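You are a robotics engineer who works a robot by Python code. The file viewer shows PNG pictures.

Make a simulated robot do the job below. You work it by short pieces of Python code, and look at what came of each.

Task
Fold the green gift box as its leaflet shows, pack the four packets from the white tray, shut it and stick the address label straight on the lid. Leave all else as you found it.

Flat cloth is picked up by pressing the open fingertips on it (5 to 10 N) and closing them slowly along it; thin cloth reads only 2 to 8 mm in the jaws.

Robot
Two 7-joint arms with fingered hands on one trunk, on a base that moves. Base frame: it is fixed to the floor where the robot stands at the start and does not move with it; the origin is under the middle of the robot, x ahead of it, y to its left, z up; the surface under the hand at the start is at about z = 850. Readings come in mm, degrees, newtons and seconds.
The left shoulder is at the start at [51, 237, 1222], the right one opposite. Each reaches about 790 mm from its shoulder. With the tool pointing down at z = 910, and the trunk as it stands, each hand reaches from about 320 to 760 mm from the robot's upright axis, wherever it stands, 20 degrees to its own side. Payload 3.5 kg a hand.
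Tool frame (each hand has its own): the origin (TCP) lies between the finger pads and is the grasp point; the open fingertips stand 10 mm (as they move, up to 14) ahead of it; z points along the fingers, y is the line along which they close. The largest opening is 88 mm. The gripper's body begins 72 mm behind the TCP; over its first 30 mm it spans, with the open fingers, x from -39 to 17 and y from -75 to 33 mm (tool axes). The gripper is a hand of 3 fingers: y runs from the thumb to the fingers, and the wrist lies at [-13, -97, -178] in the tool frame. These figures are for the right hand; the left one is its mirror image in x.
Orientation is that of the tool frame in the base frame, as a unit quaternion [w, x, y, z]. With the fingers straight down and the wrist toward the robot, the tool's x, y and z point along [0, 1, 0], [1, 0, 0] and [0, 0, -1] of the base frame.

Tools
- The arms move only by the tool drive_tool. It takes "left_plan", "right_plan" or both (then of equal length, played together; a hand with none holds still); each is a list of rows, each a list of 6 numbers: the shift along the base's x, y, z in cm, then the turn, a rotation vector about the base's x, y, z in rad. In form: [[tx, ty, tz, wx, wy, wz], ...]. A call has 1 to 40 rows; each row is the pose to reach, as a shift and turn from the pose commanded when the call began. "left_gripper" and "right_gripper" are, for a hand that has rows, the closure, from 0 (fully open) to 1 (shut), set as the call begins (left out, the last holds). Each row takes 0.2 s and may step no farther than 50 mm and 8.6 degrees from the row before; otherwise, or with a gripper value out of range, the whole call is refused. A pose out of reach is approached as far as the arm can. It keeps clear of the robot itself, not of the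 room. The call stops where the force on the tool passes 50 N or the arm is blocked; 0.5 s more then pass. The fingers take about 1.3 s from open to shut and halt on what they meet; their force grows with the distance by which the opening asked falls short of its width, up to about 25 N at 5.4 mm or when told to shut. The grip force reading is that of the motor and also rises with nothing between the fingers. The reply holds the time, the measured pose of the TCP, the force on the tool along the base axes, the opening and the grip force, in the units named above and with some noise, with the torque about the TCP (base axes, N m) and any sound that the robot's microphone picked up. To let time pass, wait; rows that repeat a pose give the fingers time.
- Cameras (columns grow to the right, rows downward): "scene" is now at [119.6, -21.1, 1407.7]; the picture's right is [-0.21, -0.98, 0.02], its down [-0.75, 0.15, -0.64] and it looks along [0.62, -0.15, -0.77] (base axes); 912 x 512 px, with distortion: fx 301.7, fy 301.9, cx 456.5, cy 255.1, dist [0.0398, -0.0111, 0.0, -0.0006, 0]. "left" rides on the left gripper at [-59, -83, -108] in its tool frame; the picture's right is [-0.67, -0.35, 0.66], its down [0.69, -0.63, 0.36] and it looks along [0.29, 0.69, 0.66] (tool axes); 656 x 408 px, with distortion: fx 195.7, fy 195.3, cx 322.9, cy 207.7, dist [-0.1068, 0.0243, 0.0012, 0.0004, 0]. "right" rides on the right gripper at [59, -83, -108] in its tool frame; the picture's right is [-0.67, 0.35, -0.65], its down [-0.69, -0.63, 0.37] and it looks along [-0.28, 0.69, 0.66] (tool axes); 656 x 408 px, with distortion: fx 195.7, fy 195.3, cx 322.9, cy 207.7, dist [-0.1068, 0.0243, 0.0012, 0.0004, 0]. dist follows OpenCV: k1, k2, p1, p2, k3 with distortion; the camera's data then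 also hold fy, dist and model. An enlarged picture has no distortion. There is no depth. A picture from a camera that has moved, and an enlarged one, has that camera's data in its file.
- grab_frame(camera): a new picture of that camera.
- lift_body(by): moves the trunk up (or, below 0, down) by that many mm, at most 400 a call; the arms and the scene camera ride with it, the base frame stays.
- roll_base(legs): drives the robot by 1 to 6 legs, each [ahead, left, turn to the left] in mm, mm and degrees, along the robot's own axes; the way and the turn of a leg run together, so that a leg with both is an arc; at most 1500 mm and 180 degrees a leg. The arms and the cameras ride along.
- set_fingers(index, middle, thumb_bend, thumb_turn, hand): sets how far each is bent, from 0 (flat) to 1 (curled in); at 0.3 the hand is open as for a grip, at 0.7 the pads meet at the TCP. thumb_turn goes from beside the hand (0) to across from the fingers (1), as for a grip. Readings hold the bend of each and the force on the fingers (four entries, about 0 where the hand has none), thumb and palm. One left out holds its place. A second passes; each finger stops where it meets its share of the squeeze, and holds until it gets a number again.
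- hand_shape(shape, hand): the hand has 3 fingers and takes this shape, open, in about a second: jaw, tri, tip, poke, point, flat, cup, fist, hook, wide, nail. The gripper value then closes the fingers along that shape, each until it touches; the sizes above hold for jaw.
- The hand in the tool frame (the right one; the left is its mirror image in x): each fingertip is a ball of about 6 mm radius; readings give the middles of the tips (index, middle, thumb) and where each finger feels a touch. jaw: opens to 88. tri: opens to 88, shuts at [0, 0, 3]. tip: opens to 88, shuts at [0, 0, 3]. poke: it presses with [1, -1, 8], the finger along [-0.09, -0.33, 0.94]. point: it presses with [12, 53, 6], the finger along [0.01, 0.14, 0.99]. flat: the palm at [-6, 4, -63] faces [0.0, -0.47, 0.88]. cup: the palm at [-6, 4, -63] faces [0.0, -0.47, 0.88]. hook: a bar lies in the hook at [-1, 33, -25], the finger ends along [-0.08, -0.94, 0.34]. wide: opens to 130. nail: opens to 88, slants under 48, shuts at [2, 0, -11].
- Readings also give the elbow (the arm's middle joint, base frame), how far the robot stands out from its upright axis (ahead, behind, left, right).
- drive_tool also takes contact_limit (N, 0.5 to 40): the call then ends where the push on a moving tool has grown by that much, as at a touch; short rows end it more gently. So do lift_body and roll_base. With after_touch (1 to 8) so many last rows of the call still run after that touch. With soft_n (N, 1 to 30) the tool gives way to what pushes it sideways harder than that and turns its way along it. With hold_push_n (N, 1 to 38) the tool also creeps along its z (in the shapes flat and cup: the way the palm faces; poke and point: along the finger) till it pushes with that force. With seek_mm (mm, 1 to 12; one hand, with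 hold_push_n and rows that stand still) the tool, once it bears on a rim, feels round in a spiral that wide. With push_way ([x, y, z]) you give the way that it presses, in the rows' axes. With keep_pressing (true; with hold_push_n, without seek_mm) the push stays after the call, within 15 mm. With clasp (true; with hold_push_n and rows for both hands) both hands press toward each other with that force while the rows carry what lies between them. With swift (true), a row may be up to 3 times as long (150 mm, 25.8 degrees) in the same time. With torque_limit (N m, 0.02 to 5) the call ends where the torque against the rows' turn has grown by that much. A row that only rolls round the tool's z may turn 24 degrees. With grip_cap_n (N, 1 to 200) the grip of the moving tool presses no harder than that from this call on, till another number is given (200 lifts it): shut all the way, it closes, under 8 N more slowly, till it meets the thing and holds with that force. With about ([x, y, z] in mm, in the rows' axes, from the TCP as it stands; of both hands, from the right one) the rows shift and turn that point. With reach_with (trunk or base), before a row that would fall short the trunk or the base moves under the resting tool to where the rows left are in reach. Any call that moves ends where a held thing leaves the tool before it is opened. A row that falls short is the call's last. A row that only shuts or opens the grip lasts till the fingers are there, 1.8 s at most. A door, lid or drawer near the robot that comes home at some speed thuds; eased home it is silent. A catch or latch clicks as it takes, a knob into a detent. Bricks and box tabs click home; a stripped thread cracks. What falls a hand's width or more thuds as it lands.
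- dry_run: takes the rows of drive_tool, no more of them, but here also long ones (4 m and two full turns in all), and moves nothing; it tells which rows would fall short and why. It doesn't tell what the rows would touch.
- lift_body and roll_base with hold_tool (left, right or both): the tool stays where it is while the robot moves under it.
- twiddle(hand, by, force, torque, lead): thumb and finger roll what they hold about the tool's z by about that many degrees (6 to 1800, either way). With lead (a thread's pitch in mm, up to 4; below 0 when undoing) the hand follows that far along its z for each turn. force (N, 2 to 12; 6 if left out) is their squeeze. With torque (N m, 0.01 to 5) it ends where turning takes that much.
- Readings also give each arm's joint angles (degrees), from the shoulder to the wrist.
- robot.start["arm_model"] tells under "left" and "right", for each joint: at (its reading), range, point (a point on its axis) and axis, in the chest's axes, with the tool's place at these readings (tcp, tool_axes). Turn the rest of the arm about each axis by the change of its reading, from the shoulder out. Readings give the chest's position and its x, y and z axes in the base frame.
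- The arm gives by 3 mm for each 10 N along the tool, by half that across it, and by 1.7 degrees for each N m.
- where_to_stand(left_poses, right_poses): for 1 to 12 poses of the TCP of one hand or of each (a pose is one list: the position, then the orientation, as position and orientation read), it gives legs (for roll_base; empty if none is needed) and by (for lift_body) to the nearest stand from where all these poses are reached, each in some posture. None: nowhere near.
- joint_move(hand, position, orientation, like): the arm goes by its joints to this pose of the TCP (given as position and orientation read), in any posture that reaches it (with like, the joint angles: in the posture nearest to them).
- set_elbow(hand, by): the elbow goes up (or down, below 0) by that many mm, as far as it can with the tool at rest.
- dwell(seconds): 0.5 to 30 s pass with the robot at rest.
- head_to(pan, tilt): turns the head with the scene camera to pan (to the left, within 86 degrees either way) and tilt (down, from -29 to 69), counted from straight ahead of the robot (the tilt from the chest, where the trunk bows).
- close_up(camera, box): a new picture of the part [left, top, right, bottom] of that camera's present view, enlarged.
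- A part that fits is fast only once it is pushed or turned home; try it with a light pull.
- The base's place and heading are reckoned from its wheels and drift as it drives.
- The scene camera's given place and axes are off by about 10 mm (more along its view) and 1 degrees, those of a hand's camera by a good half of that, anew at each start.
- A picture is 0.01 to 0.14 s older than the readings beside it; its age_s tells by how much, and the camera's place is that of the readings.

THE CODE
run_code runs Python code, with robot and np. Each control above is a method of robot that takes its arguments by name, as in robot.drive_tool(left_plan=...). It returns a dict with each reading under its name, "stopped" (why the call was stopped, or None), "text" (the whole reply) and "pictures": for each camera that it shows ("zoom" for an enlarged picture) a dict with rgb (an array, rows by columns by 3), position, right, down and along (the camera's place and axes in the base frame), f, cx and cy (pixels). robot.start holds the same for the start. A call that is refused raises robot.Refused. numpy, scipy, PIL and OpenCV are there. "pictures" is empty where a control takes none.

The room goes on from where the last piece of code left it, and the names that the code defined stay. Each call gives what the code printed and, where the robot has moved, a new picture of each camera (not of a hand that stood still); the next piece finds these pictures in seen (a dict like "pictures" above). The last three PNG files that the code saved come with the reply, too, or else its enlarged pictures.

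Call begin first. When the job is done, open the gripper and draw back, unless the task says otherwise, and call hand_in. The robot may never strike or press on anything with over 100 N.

Request:
begin()

```text
The code runs in /workdir/runs/start0.
time_s: 0.0
left_position: [535.0, 167.6, 1144.5]
left_orientation: [-0.001, 0.707, 0.707, 0.001]
left_force: [1.2, -0.4, 0.2]
left_ft_torque: [0.0, -0.01, -0.01]
left_grip_width: 87.5
left_grasp_force: 0.0
left_shape: jaw
left_bend: [0.3, 0.3, 0.3, 0.97]
left_finger forces: [0.2, 0.0, 0.0, 0.1, 0.0, 0.0]
left_fingertips: [[-4.9, 47.7, 1.4], [8.8, 50.1, 3.3], [-0.3, -49.6, 1.4]]
left_joint angles: [65.9, -13.5, 25.2, 105.7, 45.6, -162.6, 57.7]
left_elbow: [296.1, 123.7, 1079.9]
right_position: [415.3, -215.9, 1132.5]
right_orientation: [0.0, 0.708, 0.707, 0.0]
right_force: [0.2, -0.1, 0.1]
right_ft_torque: [0.03, -0.01, -0.02]
right_grip_width: 87.5
right_grasp_force: 0.1
right_shape: jaw
right_bend: [0.3, 0.3, 0.3, 0.97]
right_finger forces: [0.1, 0.0, 0.0, 0.0, 0.0, 0.1]
right_fingertips: [[4.6, 48.6, 1.9], [-9.3, 49.8, 4.1], [-0.3, -49.4, 0.4]]
right_joint angles: [63.1, 72.6, -32.2, 134.5, 108.5, -118.5, 109.0]
right_elbow: [225.9, -484.9, 1222.1]
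trunk travel left (down, up): [-290.0, 165.0]
robot x, y, heading: [-1.9, 0.6, 0.1]
stands out: [598.0, 230.0, 317.0, 554.0]
chest position: [-4.5, 0.3, 1214.6]
chest axes: [[0.9971, 0.0001, -0.0761], [0.0, 1.0, 0.0011], [0.0761, -0.0011, 0.9971]]
head pan, tilt: [-12.4, 45.8]
at 0 s; pictures: scene, right, left
```

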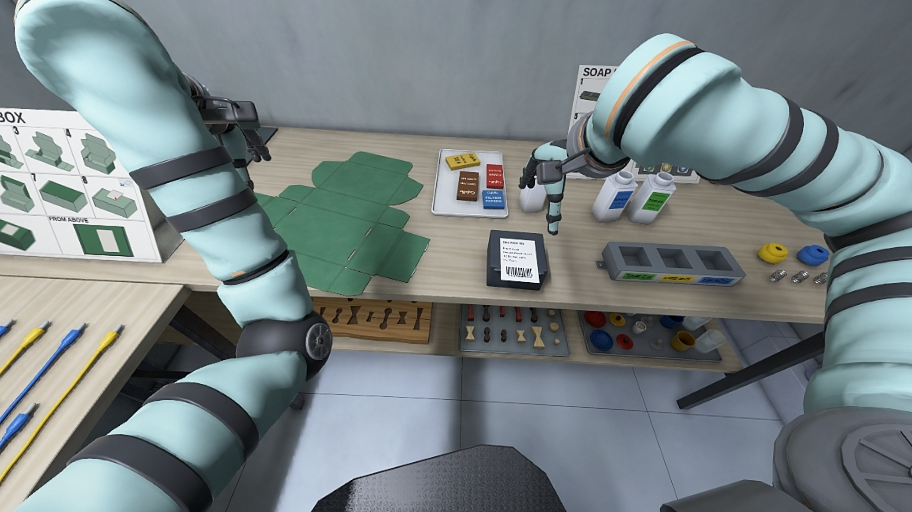

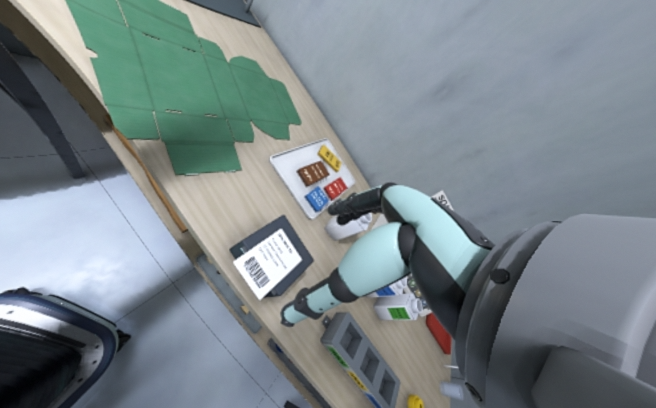

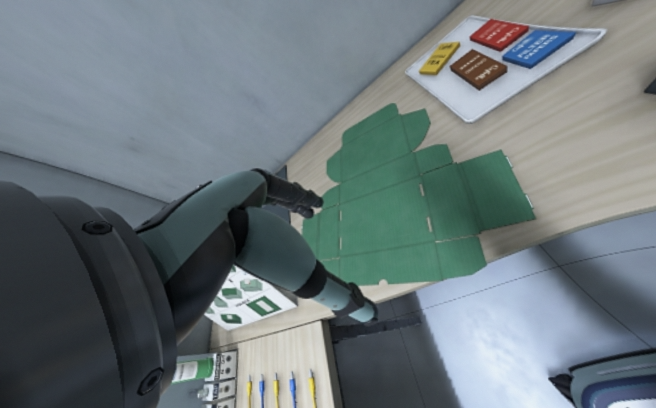

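```python
print(robot.start.keys())
print(robot.start['arm_model'])
r=robot.close_up(camera='scene', box=[0,90,200,280])
print(r['text'])
print({k:(v if k!='rgb' else v.shape) for k,v in r['pictures']['zoom'].items()})
print({k:(v if k!='rgb' else v.shape) for k,v in robot.start['pictures']['scene'].items()})
import os
print(os.listdir('.'))
```

```text
dict_keys(['stopped', 'text', 'time_s', 'left_position', 'left_orientation', 'left_force', 'left_ft_torque', 'left_grip_width', 'left_grasp_force', 'left_shape', 'left_bend', 'left_finger forces', 'left_fingertips', 'left_joint angles', 'left_elbow', 'right_position', 'right_orientation', 'right_force', 'right_ft_torque', 'right_grip_width', 'right_grasp_force', 'right_shape', 'right_bend', 'right_finger forces', 'right_fingertips', 'right_joint angles', 'right_elbow', 'trunk travel left (down, up)', 'robot x, y, heading', 'stands out', 'chest position', 'chest axes', 'head pan, tilt', 'pictures', 'arm_model'])
{'left': {'at': [65.89, -13.54, 25.22, 105.74, 45.64, -162.57, 57.7], 'range': [[-66.0, 170.0], [-23.0, 147.0], [-147.0, 147.0], [2.0, 144.0], [-164.0, 164.0], [-164.0, 164.0], [-172.0, 172.0]], 'point': [[36.6, 174.3, 0.8], [54.8, 238.2, 12.1], [125.8, 203.5, -31.7], [307.8, 126.2, -110.2], [364.4, 137.8, -33.6], [428.9, 182.9, 144.1], [465.3, 182.9, 102.9]], 'axis': [[0.0007, -0.9557, -0.2945], [0.4062, -0.2688, 0.8734], [-0.7859, 0.3849, 0.484], [-0.2488, -0.9133, 0.3224], [-0.3317, -0.2324, -0.9143], [-0.8799, -0.4622, -0.1104], [-0.6624, 0.0, 0.7491]], 'slides': [False, False, False, False, False, False, False], 'tcp': [539.4, 170.3, -25.6], 'tool_axes': [[0.0005, 1.0, 0.0004], [0.9969, -0.0005, 0.0782], [0.0782, 0.0004, -0.9969]]}, 'right': {'at': [63.11, 72.59, -32.2, 134.49, 108.5, -118.51, 108.97], 'range':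 [[-66.0, 170.0], [-23.0, 147.0], [-147.0, 147.0], [2.0, 144.0], [-164.0, 164.0], [-164.0, 164.0], [-172.0, 172.0]], 'point': [[36.6, -171.7, 1.2], [54.3, -235.9, 11.7], [100.1, -313.8, 11.8], [229.1, -482.4, 24.6], [273.2, -406.1, 62.5], [311.3, -225.7, 124.0], [347.8, -225.7, 82.8]], 'axis': [[-0.0009, -0.955, 0.2965], [-0.45, -0.2644, -0.853], [0.5064, -0.8623, 0.0001], [-0.3826, -0.2245, 0.8962], [0.1964, 0.9281, 0.3164], [0.9447, 0.282, 0.1673], [0.6624, -0.0009, -0.7491]], 'slides': [False, False, False, False, False, False, False], 'tcp': [421.8, -213.2, -45.7], 'tool_axes': [[-0.0002, 1.0, -0.0014], [0.9969, 0.0003, 0.0782], [0.0782, -0.0013, -0.9969]]}}
2.78 times; it has an f, cx and cy of its own
{'position': array([ 119.6,  -21.1, 1407.7]), 'right': array([-0.2142, -0.9767,  0.0153]), 'down': array([-0.7509,  0.1546, -0.6421]), 'along': array([ 0.6247, -0.149 , -0.7665]), 'f': 839.6, 'cx': 1245.5, 'cy': 445.9, 'age_s': 0.043, 'rgb': (514, 912, 3)}
{'position': array([ 119.6,  -21.1, 1407.7]), 'right': array([-0.2142, -0.9767,  0.0153]), 'down': array([-0.7509,  0.1546, -0.6421]), 'along': array([ 0.6247, -0.149 , -0.7665]), 'f': 301.7, 'cx': 456.5, 'cy': 255.1, 'fy': 301.9, 'dist': array([ 0.0398, -0.0111,  0.    , -0.0006,  0.    ]), 'model': 'radial', 'age_s': 0.043, 'rgb': (512, 912, 3)}
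['now.json', '.link', '.new', '.mark', '.shown', 'printed.txt', 'pics']
at 0 s; pictures: 002_zoom.png
```

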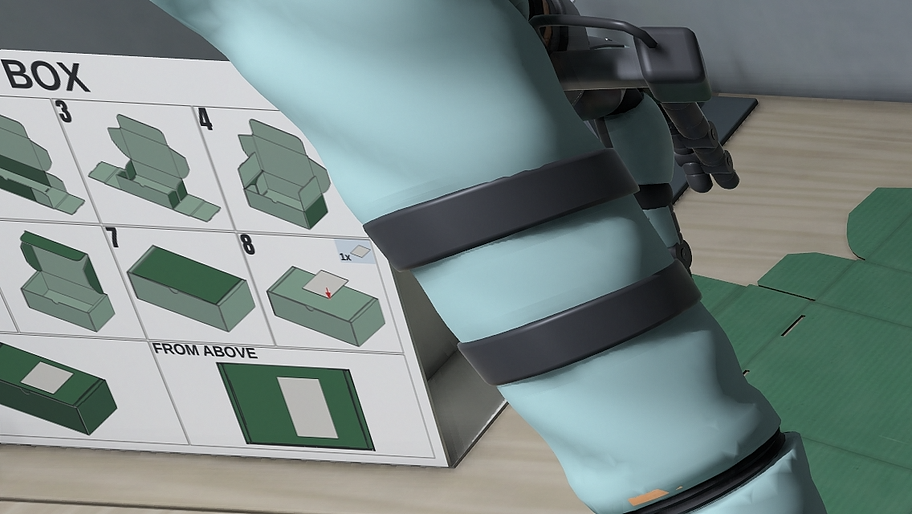

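```python
import cv2, json
from PIL import Image
from scipy.spatial.transform import Rotation as Rot
np.set_printoptions(precision=1, suppress=True, linewidth=160)
S={'r':robot.start}
def upd(r):
    if 'left_position' in r: S['r']=r
    return r
def q2R(q): return Rot.from_quat([q[1],q[2],q[3],q[0]]).as_matrix()
def R2q(R):
    x,y,z,w=Rot.from_matrix(R).as_quat(); return [float(w),float(x),float(y),float(z)]
def ray(p,u,v):
    K=np.array([[p['f'],0,p['cx']],[0,p.get('fy',p['f']),p['cy']],[0,0,1.]])
    d=np.array(p.get('dist',np.zeros(5)),float)
    n=cv2.undistortPointsIter(np.array([[[u,v]]],float),K,d,None,None,(3,100,1e-9))[0,0]
    w=n[0]*np.array(p['right'])+n[1]*np.array(p['down'])+np.array(p['along'])
    return np.array(p['position'],float), w/np.linalg.norm(w)
def onz(p,u,v,z=850):
    o,w=ray(p,u,v); return o+w*(z-o[2])/w[2]
def proj(p,P):
    P=np.atleast_2d(np.array(P,float))-np.array(p['position'])
    C=np.stack([P@np.array(p['right']),P@np.array(p['down']),P@np.array(p['along'])],1)
    x=C[:,0]/C[:,2]; y=C[:,1]/C[:,2]
    k1,k2,p1,p2,k3=np.array(p.get('dist',np.zeros(5)),float)
    r2=x*x+y*y; g=1+k1*r2+k2*r2**2+k3*r2**3
    xd=x*g+2*p1*x*y+p2*(r2+2*x*x); yd=y*g+p1*(r2+2*y*y)+2*p2*x*y
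    return np.stack([p['f']*xd+p['cx'],p.get('fy',p['f'])*yd+p['cy']],1)
def tri(obs):
    A=np.zeros((3,3));b=np.zeros(3)
    for p,u,v in obs:
        o,w=ray(p,u,v); M=np.eye(3)-np.outer(w,w); A+=M; b+=M@o
    X=np.linalg.solve(A,b)
    res=[np.linalg.norm(np.cross(X-ray(p,u,v)[0],ray(p,u,v)[1])) for p,u,v in obs]
    return X,np.array(res)
def save(img,name): Image.fromarray(np.asarray(img).astype(np.uint8)).save(name)
r=upd(robot.head_to(pan=35,tilt=40))
print(r['text'])
```

```text
time_s: 1.6
left_position: [535.2, 167.9, 1144.5]
left_orientation: [-0.002, 0.707, 0.707, 0.001]
left_force: [0.3, -0.2, -1.0]
left_ft_torque: [0.04, -0.03, 0.01]
left_grip_width: 87.5
left_grasp_force: 0.0
left_shape: jaw
left_bend: [0.3, 0.3, 0.3, 0.97]
left_finger forces: [0.0, 0.1, 0.1, 0.0, 0.1, 0.1]
left_fingertips: [[-4.9, 47.7, 1.4], [8.8, 50.1, 3.3], [-0.3, -49.6, 1.4]]
left_joint angles: [65.9, -13.5, 25.2, 105.6, 45.6, -162.6, 57.7]
left_elbow: [296.1, 123.7, 1079.9]
right_position: [415.2, -215.8, 1132.2]
right_orientation: [-0.001, 0.708, 0.707, 0.0]
right_force: [0.2, 0.0, 0.8]
right_ft_torque: [-0.04, -0.02, -0.02]
right_grip_width: 87.5
right_grasp_force: 0.0
right_shape: jaw
right_bend: [0.3, 0.3, 0.3, 0.97]
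right_finger forces: [0.0, 0.1, 0.1, 0.1, 0.0, 0.0]
right_fingertips: [[4.6, 48.6, 1.9], [-9.3, 49.8, 4.1], [-0.3, -49.4, 0.4]]
right_joint angles: [63.1, 72.6, -32.2, 134.5, 108.5, -118.4, 109.0]
right_elbow: [225.9, -484.9, 1222.1]
trunk travel left (down, up): [-290.0, 165.0]
robot x, y, heading: [-1.9, 0.6, 0.1]
stands out: [599.0, 230.0, 317.0, 554.0]
chest position: [-4.5, 0.3, 1214.6]
chest axes: [[0.9971, 0.0001, -0.0761], [0.0, 1.0, 0.0011], [0.0761, -0.0011, 0.9971]]
head pan, tilt: [35.1, 40.1]
at 2 s; pictures: scene
```

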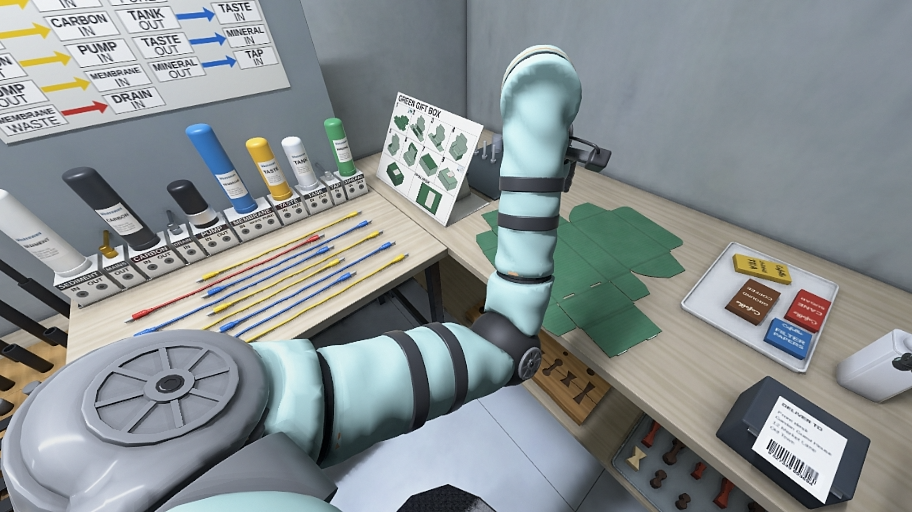

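```python
r=robot.close_up(camera='scene', box=[365,85,495,230]); z=r['pictures']['zoom']; save(z['rgb'],'l0.png')
r=robot.close_up(camera='scene', box=[375,90,490,165]); z1=r['pictures']['zoom']; save(z1['rgb'],'l1.png')
r=robot.close_up(camera='scene', box=[370,145,485,228]); z2=r['pictures']['zoom']; save(z2['rgb'],'l2.png')
```

```text
at 2 s; pictures: l0.png, l1.png, l2.png
```

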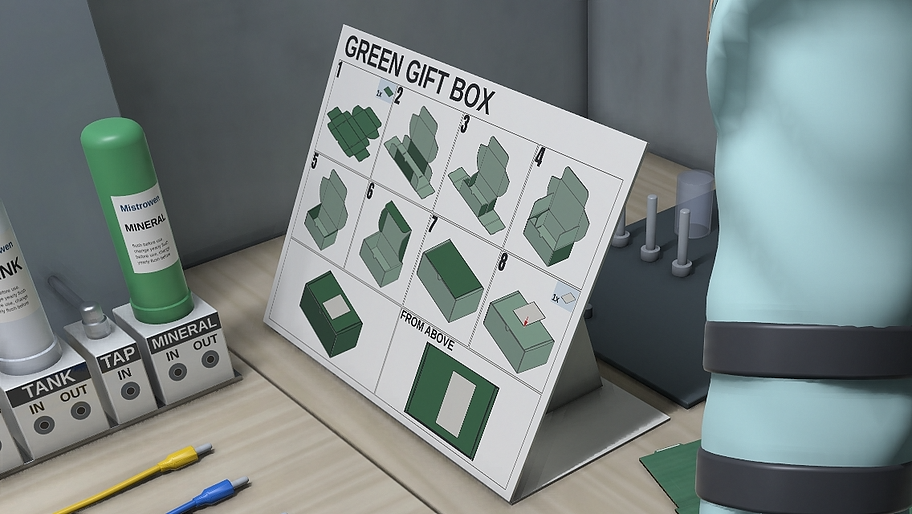

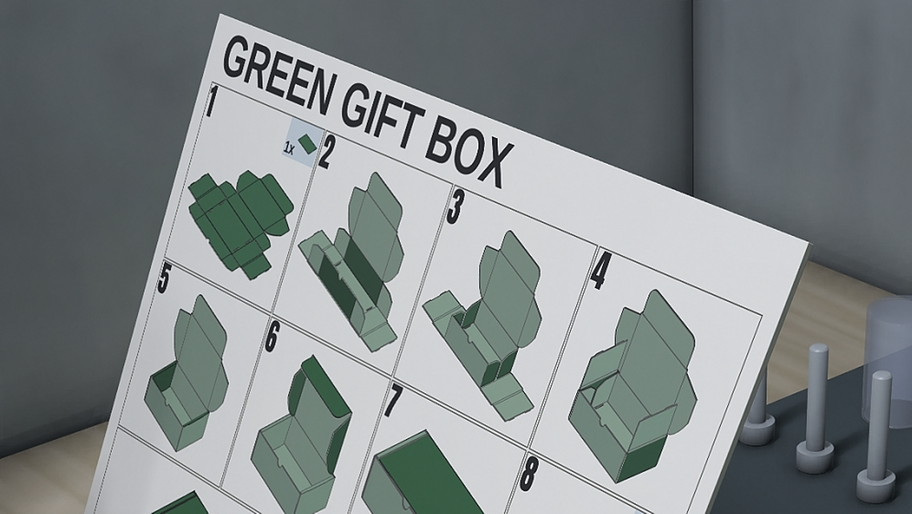

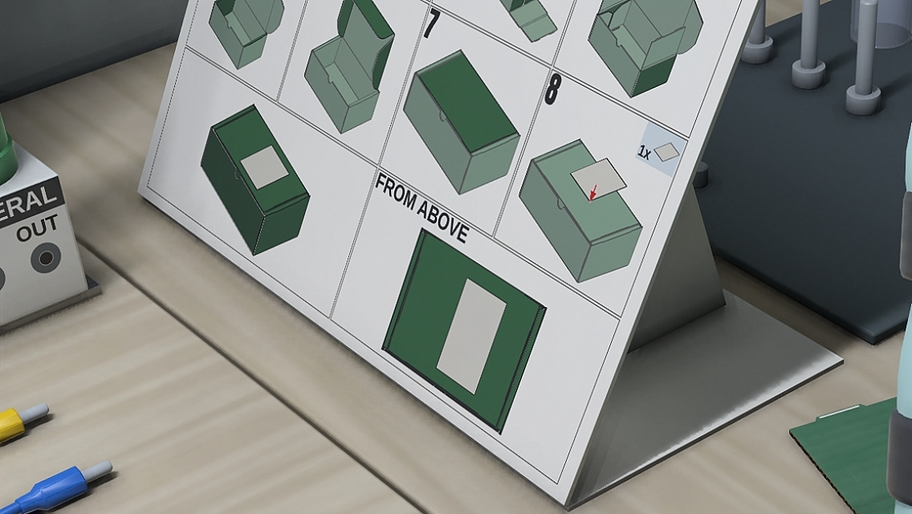

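```python
corn=np.array([[344,24],[647,142],[512,502],[264,320]],float)
dirs=[ray(z,*c)[1] for c in corn]; o=np.array(z['position'])
print([onz(z,*corn[2]),onz(z,*corn[3])])
W,H=1800,1400
def rect(p):
    src=np.array([proj(p,o+d*500)[0] for d in dirs],np.float32)
    M=cv2.getPerspectiveTransform(src,np.array([[0,0],[W,0],[W,H],[0,H]],np.float32))
    return cv2.warpPerspective(p['rgb'],M,(W,H),flags=cv2.INTER_CUBIC)
a=rect(z1); b=rect(z2)
save(a[150:620],'l0.png')
save(a[560:1020,:1000],'l1.png')
save(b[560:],'l2.png')
```

```text
[array([668.4, 515.7, 850. ]), array([780.3, 930. , 850. ])]
at 2 s; pictures: l0.png, l1.png, l2.png
```

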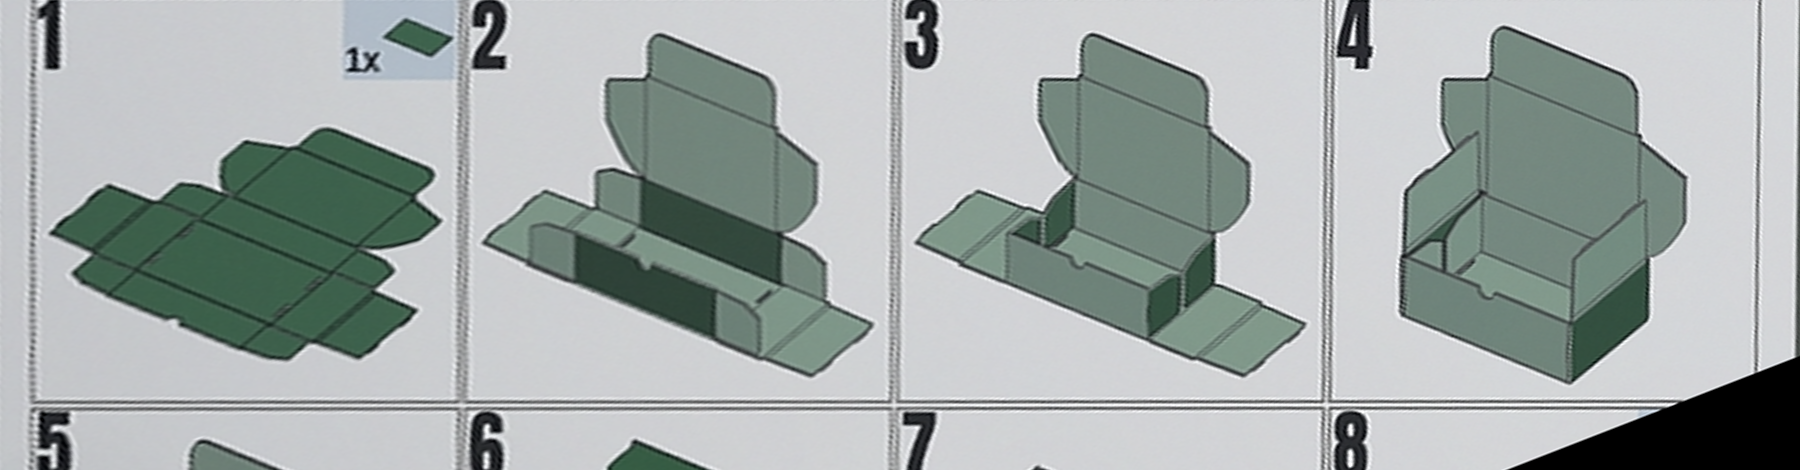

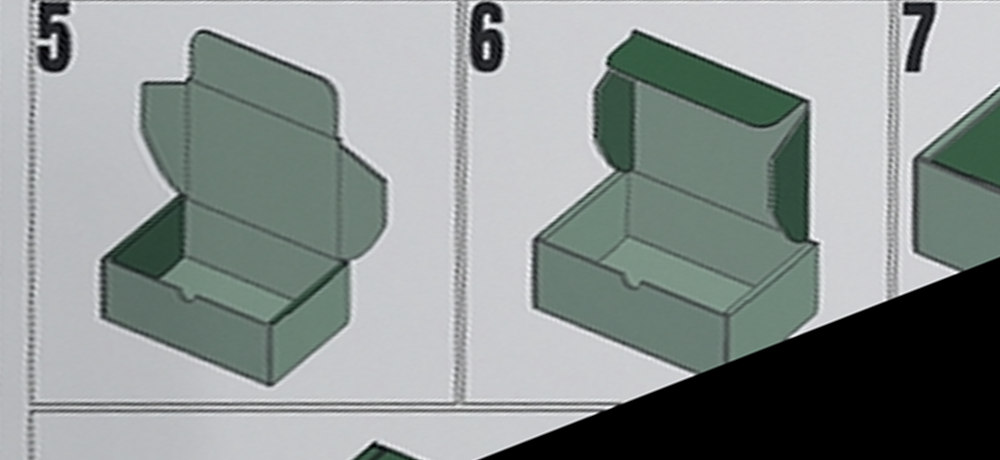

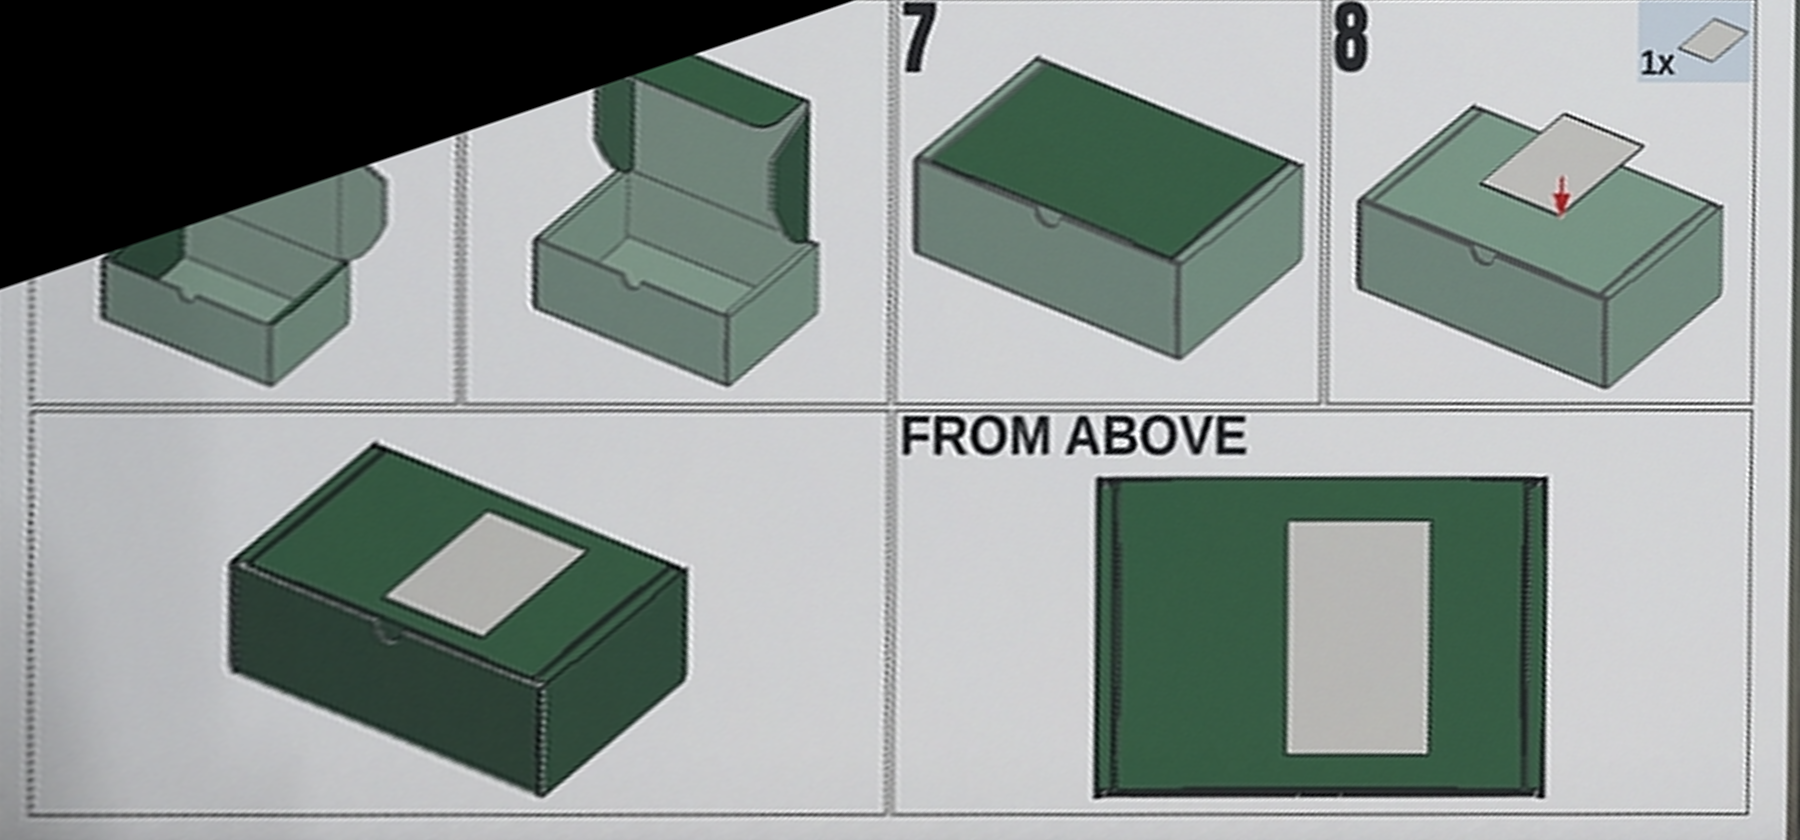

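```python
r=upd(robot.head_to(pan=10,tilt=48))
r=upd(robot.set_elbow(hand='left',by=150))
def st(r=None,hands=('left','right')):
    r=r or S['r']
    for h in hands:
        print(h,'p',r[h+'_position'],'q',r[h+'_orientation'],'F',r[h+'_force'],'w',r[h+'_grip_width'],'ff',r.get(h+'_finger forces'),'J',r[h+'_joint angles'],'el',r[h+'_elbow'])
    print('t',r['time_s'],'stopped',r['stopped'],'base',r['robot x, y, heading'],'chest',r['chest position'])
st()
print(r['text'][-400:])
```

```text
left p [535.2, 167.9, 1144.5] q [-0.002, 0.707, 0.707, 0.001] F [0.2, -0.2, -0.4] w 87.5 ff [0.0, 0.0, 0.1, 0.1, 0.0, 0.1] J [65.9, -13.5, 25.3, 105.6, 45.6, -162.6, 57.7] el [296.1, 123.7, 1079.9]
right p [415.3, -216.0, 1132.6] q [-0.001, 0.708, 0.707, 0.0] F [0.2, -0.1, -0.6] w 87.5 ff [0.0, 0.0, 0.0, 0.0, 0.0, 0.0] J [63.1, 72.6, -32.2, 134.4, 108.5, -118.4, 108.9] el [225.9, -484.9, 1222.1]
t 3.3 stopped None base [-1.9, 0.6, 0.1] chest [-4.5, 0.3, 1214.6]
0.3, -49.4, 0.4]]
right_joint angles: [63.1, 72.6, -32.2, 134.4, 108.5, -118.4, 108.9]
right_elbow: [225.9, -484.9, 1222.1]
trunk travel left (down, up): [-290.0, 165.0]
robot x, y, heading: [-1.9, 0.6, 0.1]
stands out: [599.0, 230.0, 317.0, 554.0]
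chest position: [-4.5, 0.3, 1214.6]
chest axes: [[0.9971, 0.0001, -0.0761], [0.0, 1.0, 0.0011], [0.0761, -0.0011, 0.9971]]
head pan, tilt: [10.1, 48.0]
at 3 s; pictures: scene
```

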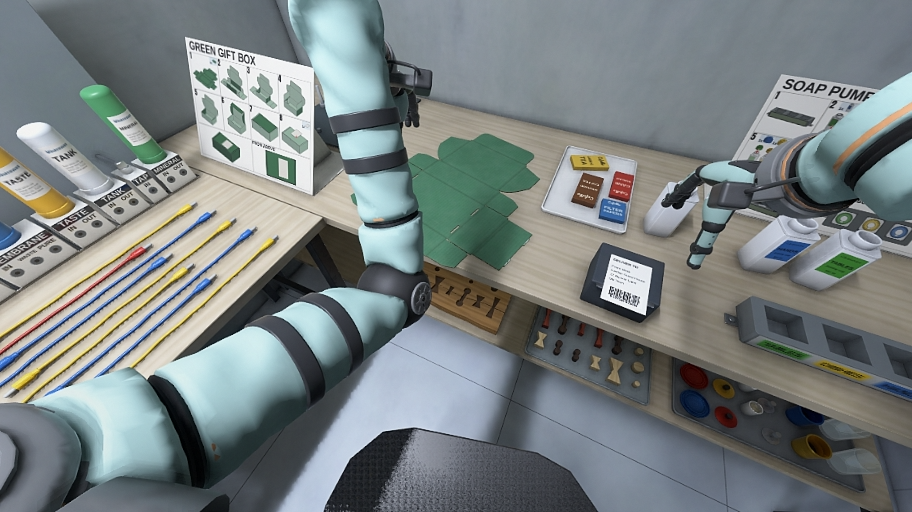

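```python
p=seen['scene']
for n,(u,v) in dict(ltab_corner=(325,217),ltab_edge=(200,320),edge1=(420,255),edge2=(700,355),wall1=(450,108),wall2=(700,158),leaf=(313,194),leaf2=(200,155),tray1=(541,208),tray2=(627,233),tray3=(638,161),tray4=(566,146),label=(630,285),bottle=(660,232),blank1=(499,270),blank2=(532,236),blank3=(486,134)).items():
    print(n,onz(p,u,v))
r=upd(robot.joint_move(hand='left',position=[415,260,1150],orientation=[0,0.7071,0.7071,0],like=[63.1,72.6,-32.2,134.5,108.5,-118.5,109]))
st()
```

```text
ltab_corner [605.4 452.5 850. ]
ltab_edge [296.1 568.8 850. ]
edge1 [525.2 180.8 850. ]
edge2 [ 387.1 -374.8  850. ]
wall1 [1208.4  239.8  850. ]
wall2 [1012.7 -548.8  850. ]
leaf [683.2 523.2 850. ]
leaf2 [793.3 945.  850. ]
tray1 [728.3 -94.1 850. ]
tray2 [ 672.3 -296.8  850. ]
tray3 [ 973.5 -372.2  850. ]
tray4 [1023.9 -168.3  850. ]
label [ 520.2 -279.3  850. ]
bottle [ 687.8 -373.1  850. ]
blank1 [513.  -4. 850.]
blank2 [626.4 -73.6 850. ]
blank3 [1056.6   88.9  850. ]
left p [415.3, 260.3, 1150.4] q [0.001, 0.708, 0.706, -0.001] F [0.4, 0.0, 0.2] w 87.5 ff [0.0, 0.1, 0.0, 0.0, 0.0, 0.0] J [55.5, 81.4, -23.8, 132.5, 109.3, -110.0, 96.3] el [180.6, 509.9, 1233.8]
right p [415.3, -215.4, 1134.1] q [-0.001, 0.708, 0.707, -0.001] F [1.1, -0.7, 0.3] w 87.6 ff [0.0, 0.0, 0.0, 0.0, 0.0, 0.0] J [62.4, 72.3, -32.2, 134.3, 107.8, -118.2, 108.6] el [224.4, -480.4, 1220.4]
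t 6.8 stopped None base [-1.9, 0.6, 0.1] chest [-5.7, 0.4, 1216.5]
at 7 s; pictures: scene, left
```

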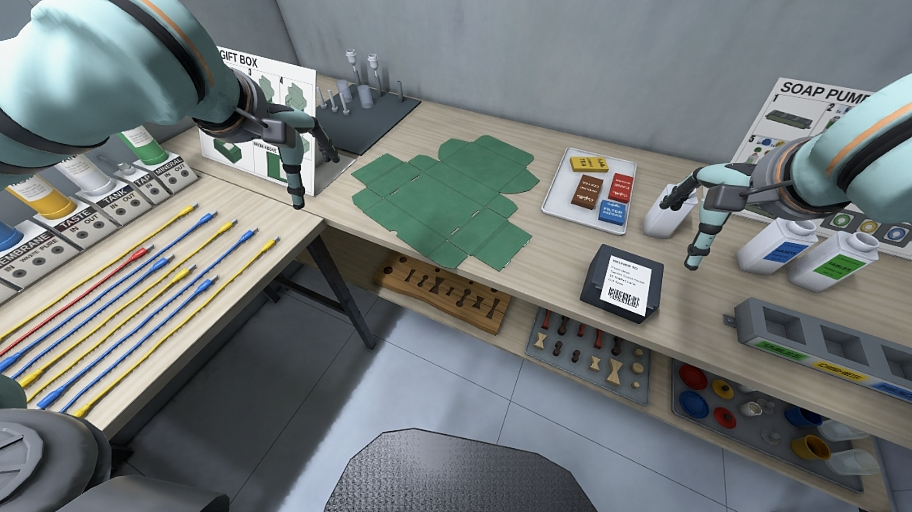

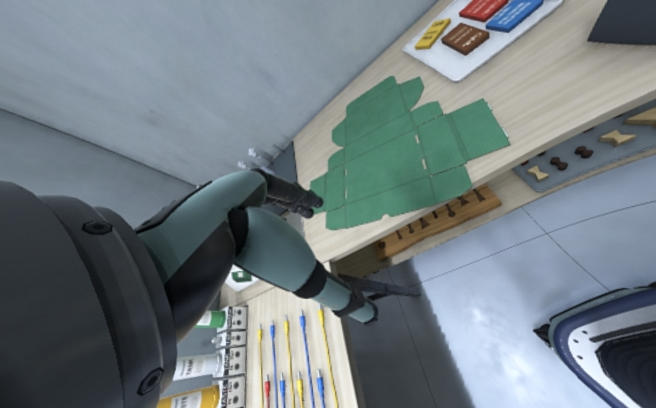

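```python
def ortho(p,xr,yr,z=850,s=2.0,grid=50,name=None,frame=None):
    # image up = +x, image left = +y ; frame=(origin xy, angle deg) optional
    xs=np.arange(xr[1],xr[0],-1/s); ys=np.arange(yr[1],yr[0],-1/s)
    Y,X=np.meshgrid(ys,xs)
    P=np.stack([X.ravel(),Y.ravel(),np.full(X.size,float(z))],1)
    if frame is not None:
        o,a=frame; c,sn=np.cos(np.radians(a)),np.sin(np.radians(a))
        P[:,:2]=P[:,:2]@np.array([[c,sn],[-sn,c]])+np.array(o[:2])
    uv=proj(p,P).astype(np.float32)
    im=cv2.remap(p['rgb'],uv[:,0].reshape(X.shape),uv[:,1].reshape(X.shape),cv2.INTER_CUBIC).copy()
    if grid:
        for x in np.arange(np.ceil(xr[0]/grid)*grid,xr[1]+1,grid):
            v=int(round((xr[1]-x)*s)); cv2.putText(im,str(int(x)),(2,v-2),0,0.45,(255,0,0),1)
            for y in np.arange(np.ceil(yr[0]/grid)*grid,yr[1]+1,grid):
                u=int(round((yr[1]-y)*s)); cv2.drawMarker(im,(u,v),(255,0,0),cv2.MARKER_CROSS,7,1)
        for y in np.arange(np.ceil(yr[0]/grid)*grid,yr[1]+1,grid):
            u=int(round((yr[1]-y)*s)); cv2.putText(im,str(int(y)),(u+2,12),0,0.45,(255,0,0),1)
    if name: save(im,name)
    return im
p=seen['scene']
ortho(p,(300,1300),(-700,800),s=0.8,grid=100,name='o0.png')
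z=robot.close_up(camera='scene',box=[335,125,560,280])['pictures']['zoom']
save(z['rgb'],'z.png')
ortho(z,(480,1100),(-120,560),s=1.6,name='o1.png');
```

```text
at 7 s; pictures: o0.png, z.png, o1.png
```

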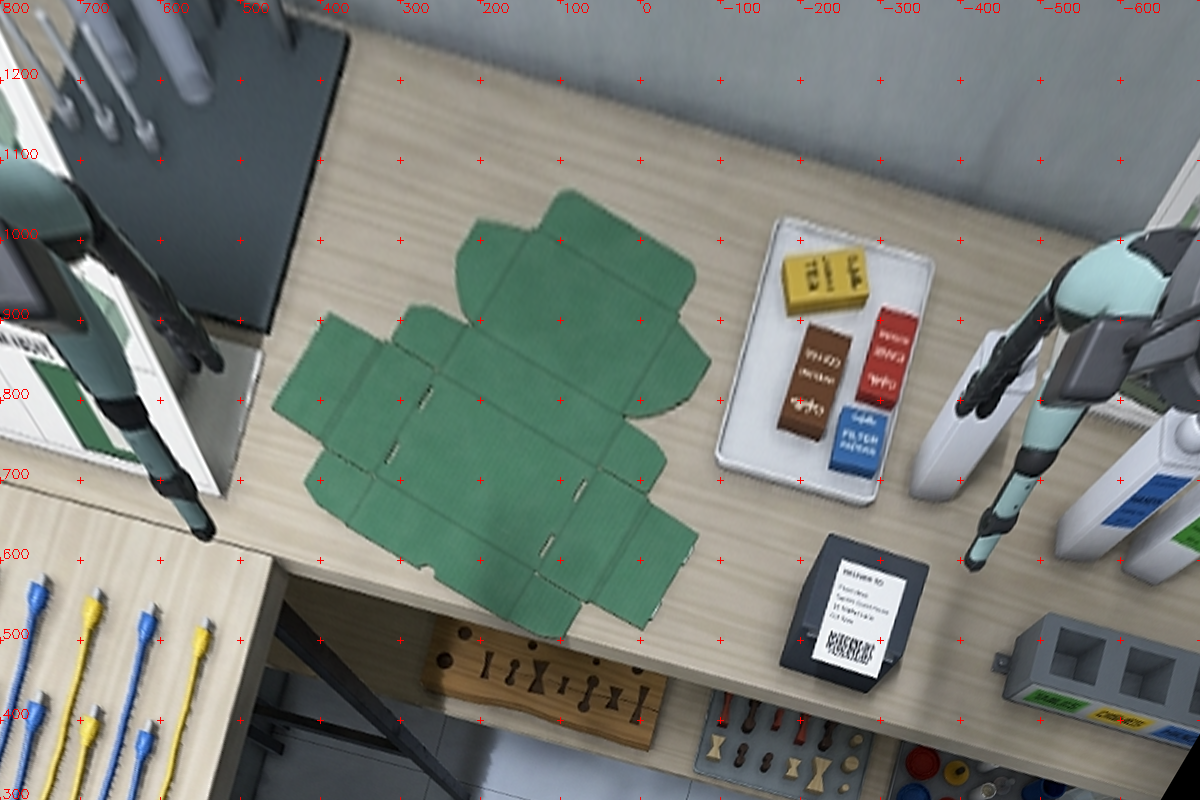

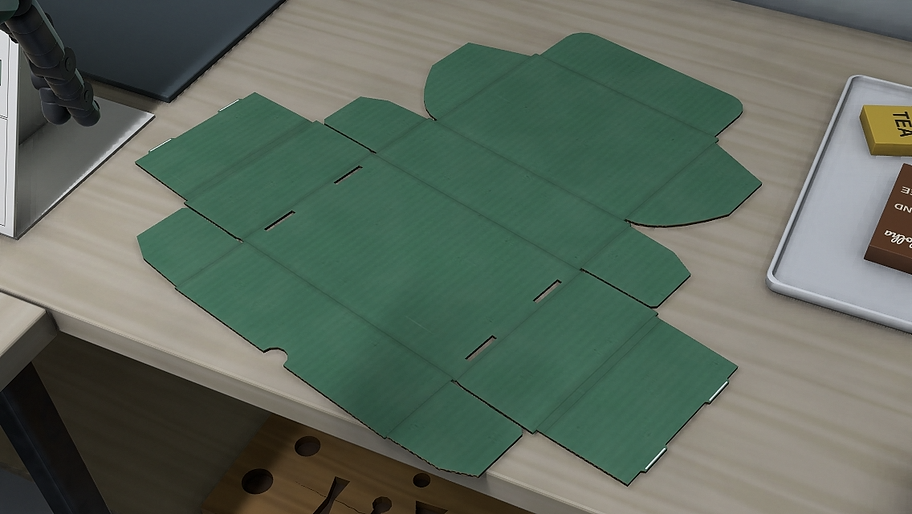

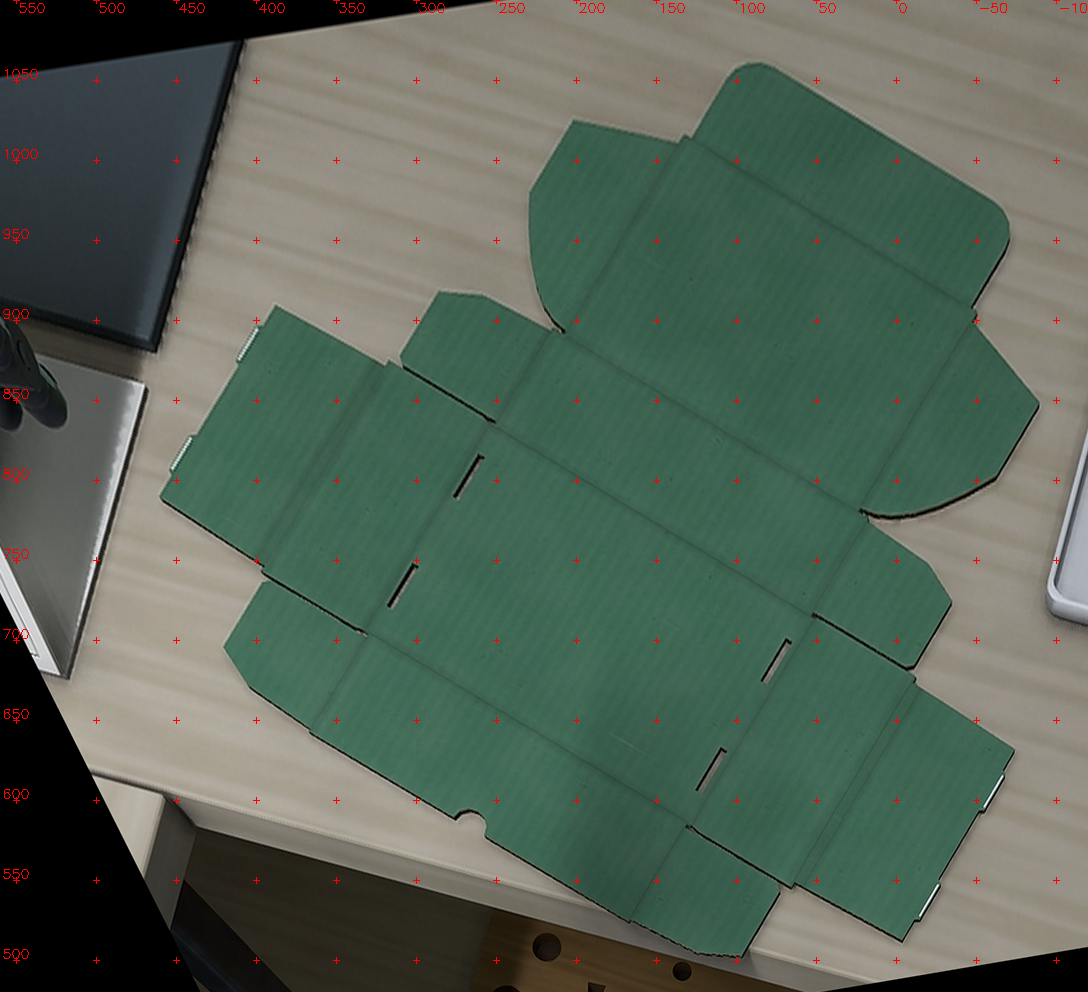

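```python
zb0=z
ortho(z,(-170,400),(-300,300),s=2,name='o1.png',frame=((709.5,191),-30.6))
r=robot.close_up(camera='scene',box=[530,135,680,330]); save(r['pictures']['zoom']['rgb'],'z.png')
r=upd(robot.head_to(pan=0,tilt=69))
```

```text
at 8 s; pictures: scene, o1.png, z.png
```

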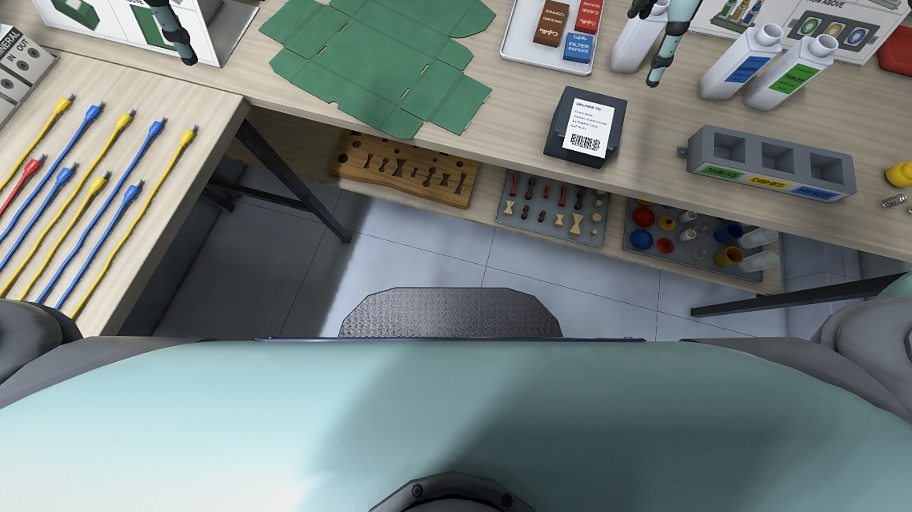

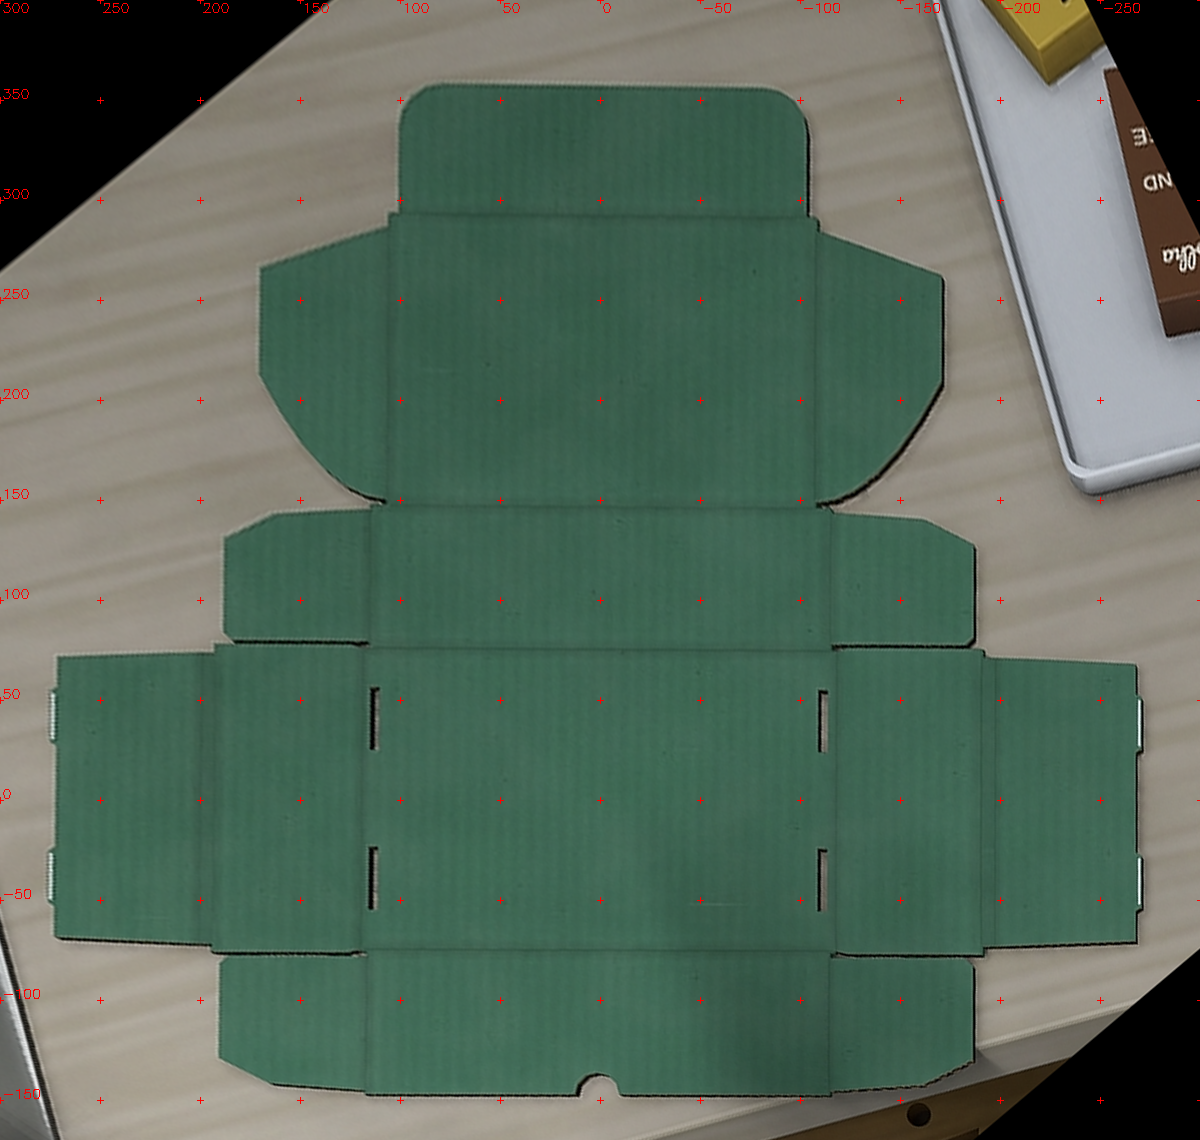

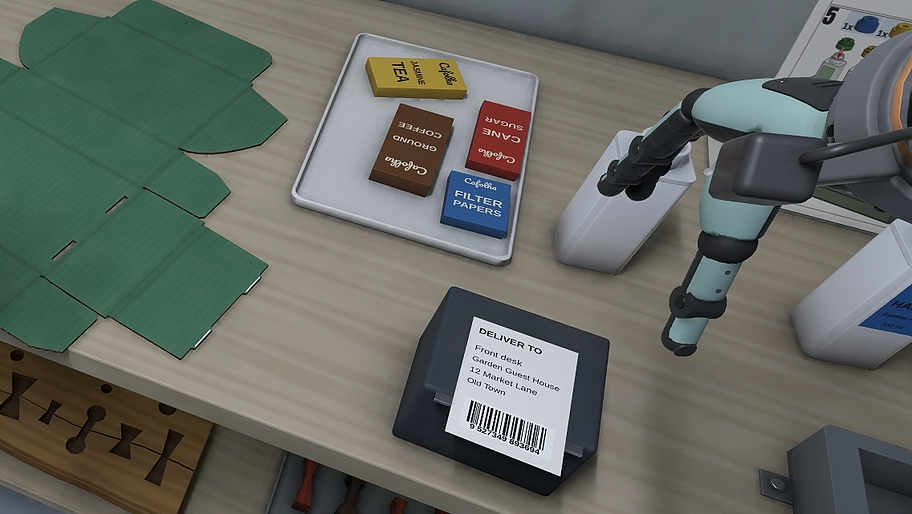

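```python
p=seen['scene']; print(p['position'])
print('foot',onz(p,347,241,0),'foot R',onz(p,692,312,0))
for zz in (200,300,400,500):
    print(zz,'base',onz(p,390,288,zz),onz(p,512,288,zz),onz(p,338,336,zz),onz(p,563,336,zz),'shelf',onz(p,365,195,zz),onz(p,778,293,zz))
print('edge',onz(p,247,96),onz(p,600,177),onz(p,880,240),'ltab',onz(p,247,97),onz(p,97,332))
pl=robot.grab_frame(camera='left')['pictures']['left']
zl=robot.close_up(camera='left',box=[300,100,656,408])['pictures']['zoom']; save(zl['rgb'],'z.png')
zs=robot.close_up(camera='scene',box=[180,100,640,350])['pictures']['zoom']; save(zs['rgb'],'z2.png')
```

```text
[  87.7    0.1 1382. ]
foot [583.4 528.1   0. ] foot R [  245.6 -1048.6     0. ]
200 base [314.5 262.4 200. ] [ 313.7 -220.4  200. ] [133.2 444.6 200. ] [ 131.4 -401.2  200. ] shelf [723.3 395.8 200. ] [  296.4 -1235.9   200. ]
300 base [295.3 240.2 300. ] [ 294.6 -201.7  300. ] [129.3 407.  300. ] [ 127.7 -367.3  300. ] shelf [669.5 362.3 300. ] [  278.8 -1131.3   300. ]
400 base [276.1 218.  400. ] [ 275.5 -183.1  400. ] [125.5 369.4 400. ] [ 124.  -333.3  400. ] shelf [615.7 328.8 400. ] [  261.1 -1026.8   400. ]
500 base [256.9 195.8 500. ] [ 256.4 -164.4  500. ] [121.6 331.8 500. ] [ 120.3 -299.4  500. ] shelf [562.  295.4 500. ] [ 243.4 -922.2  500. ]
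edge [607.1 447.  850. ] [ 412.3 -285.   850. ] [ 278.4 -768.   850. ] ltab [604.5 446.5 850. ] [118.5 594.8 850. ]
at 8 s; pictures: z.png, z2.png
```

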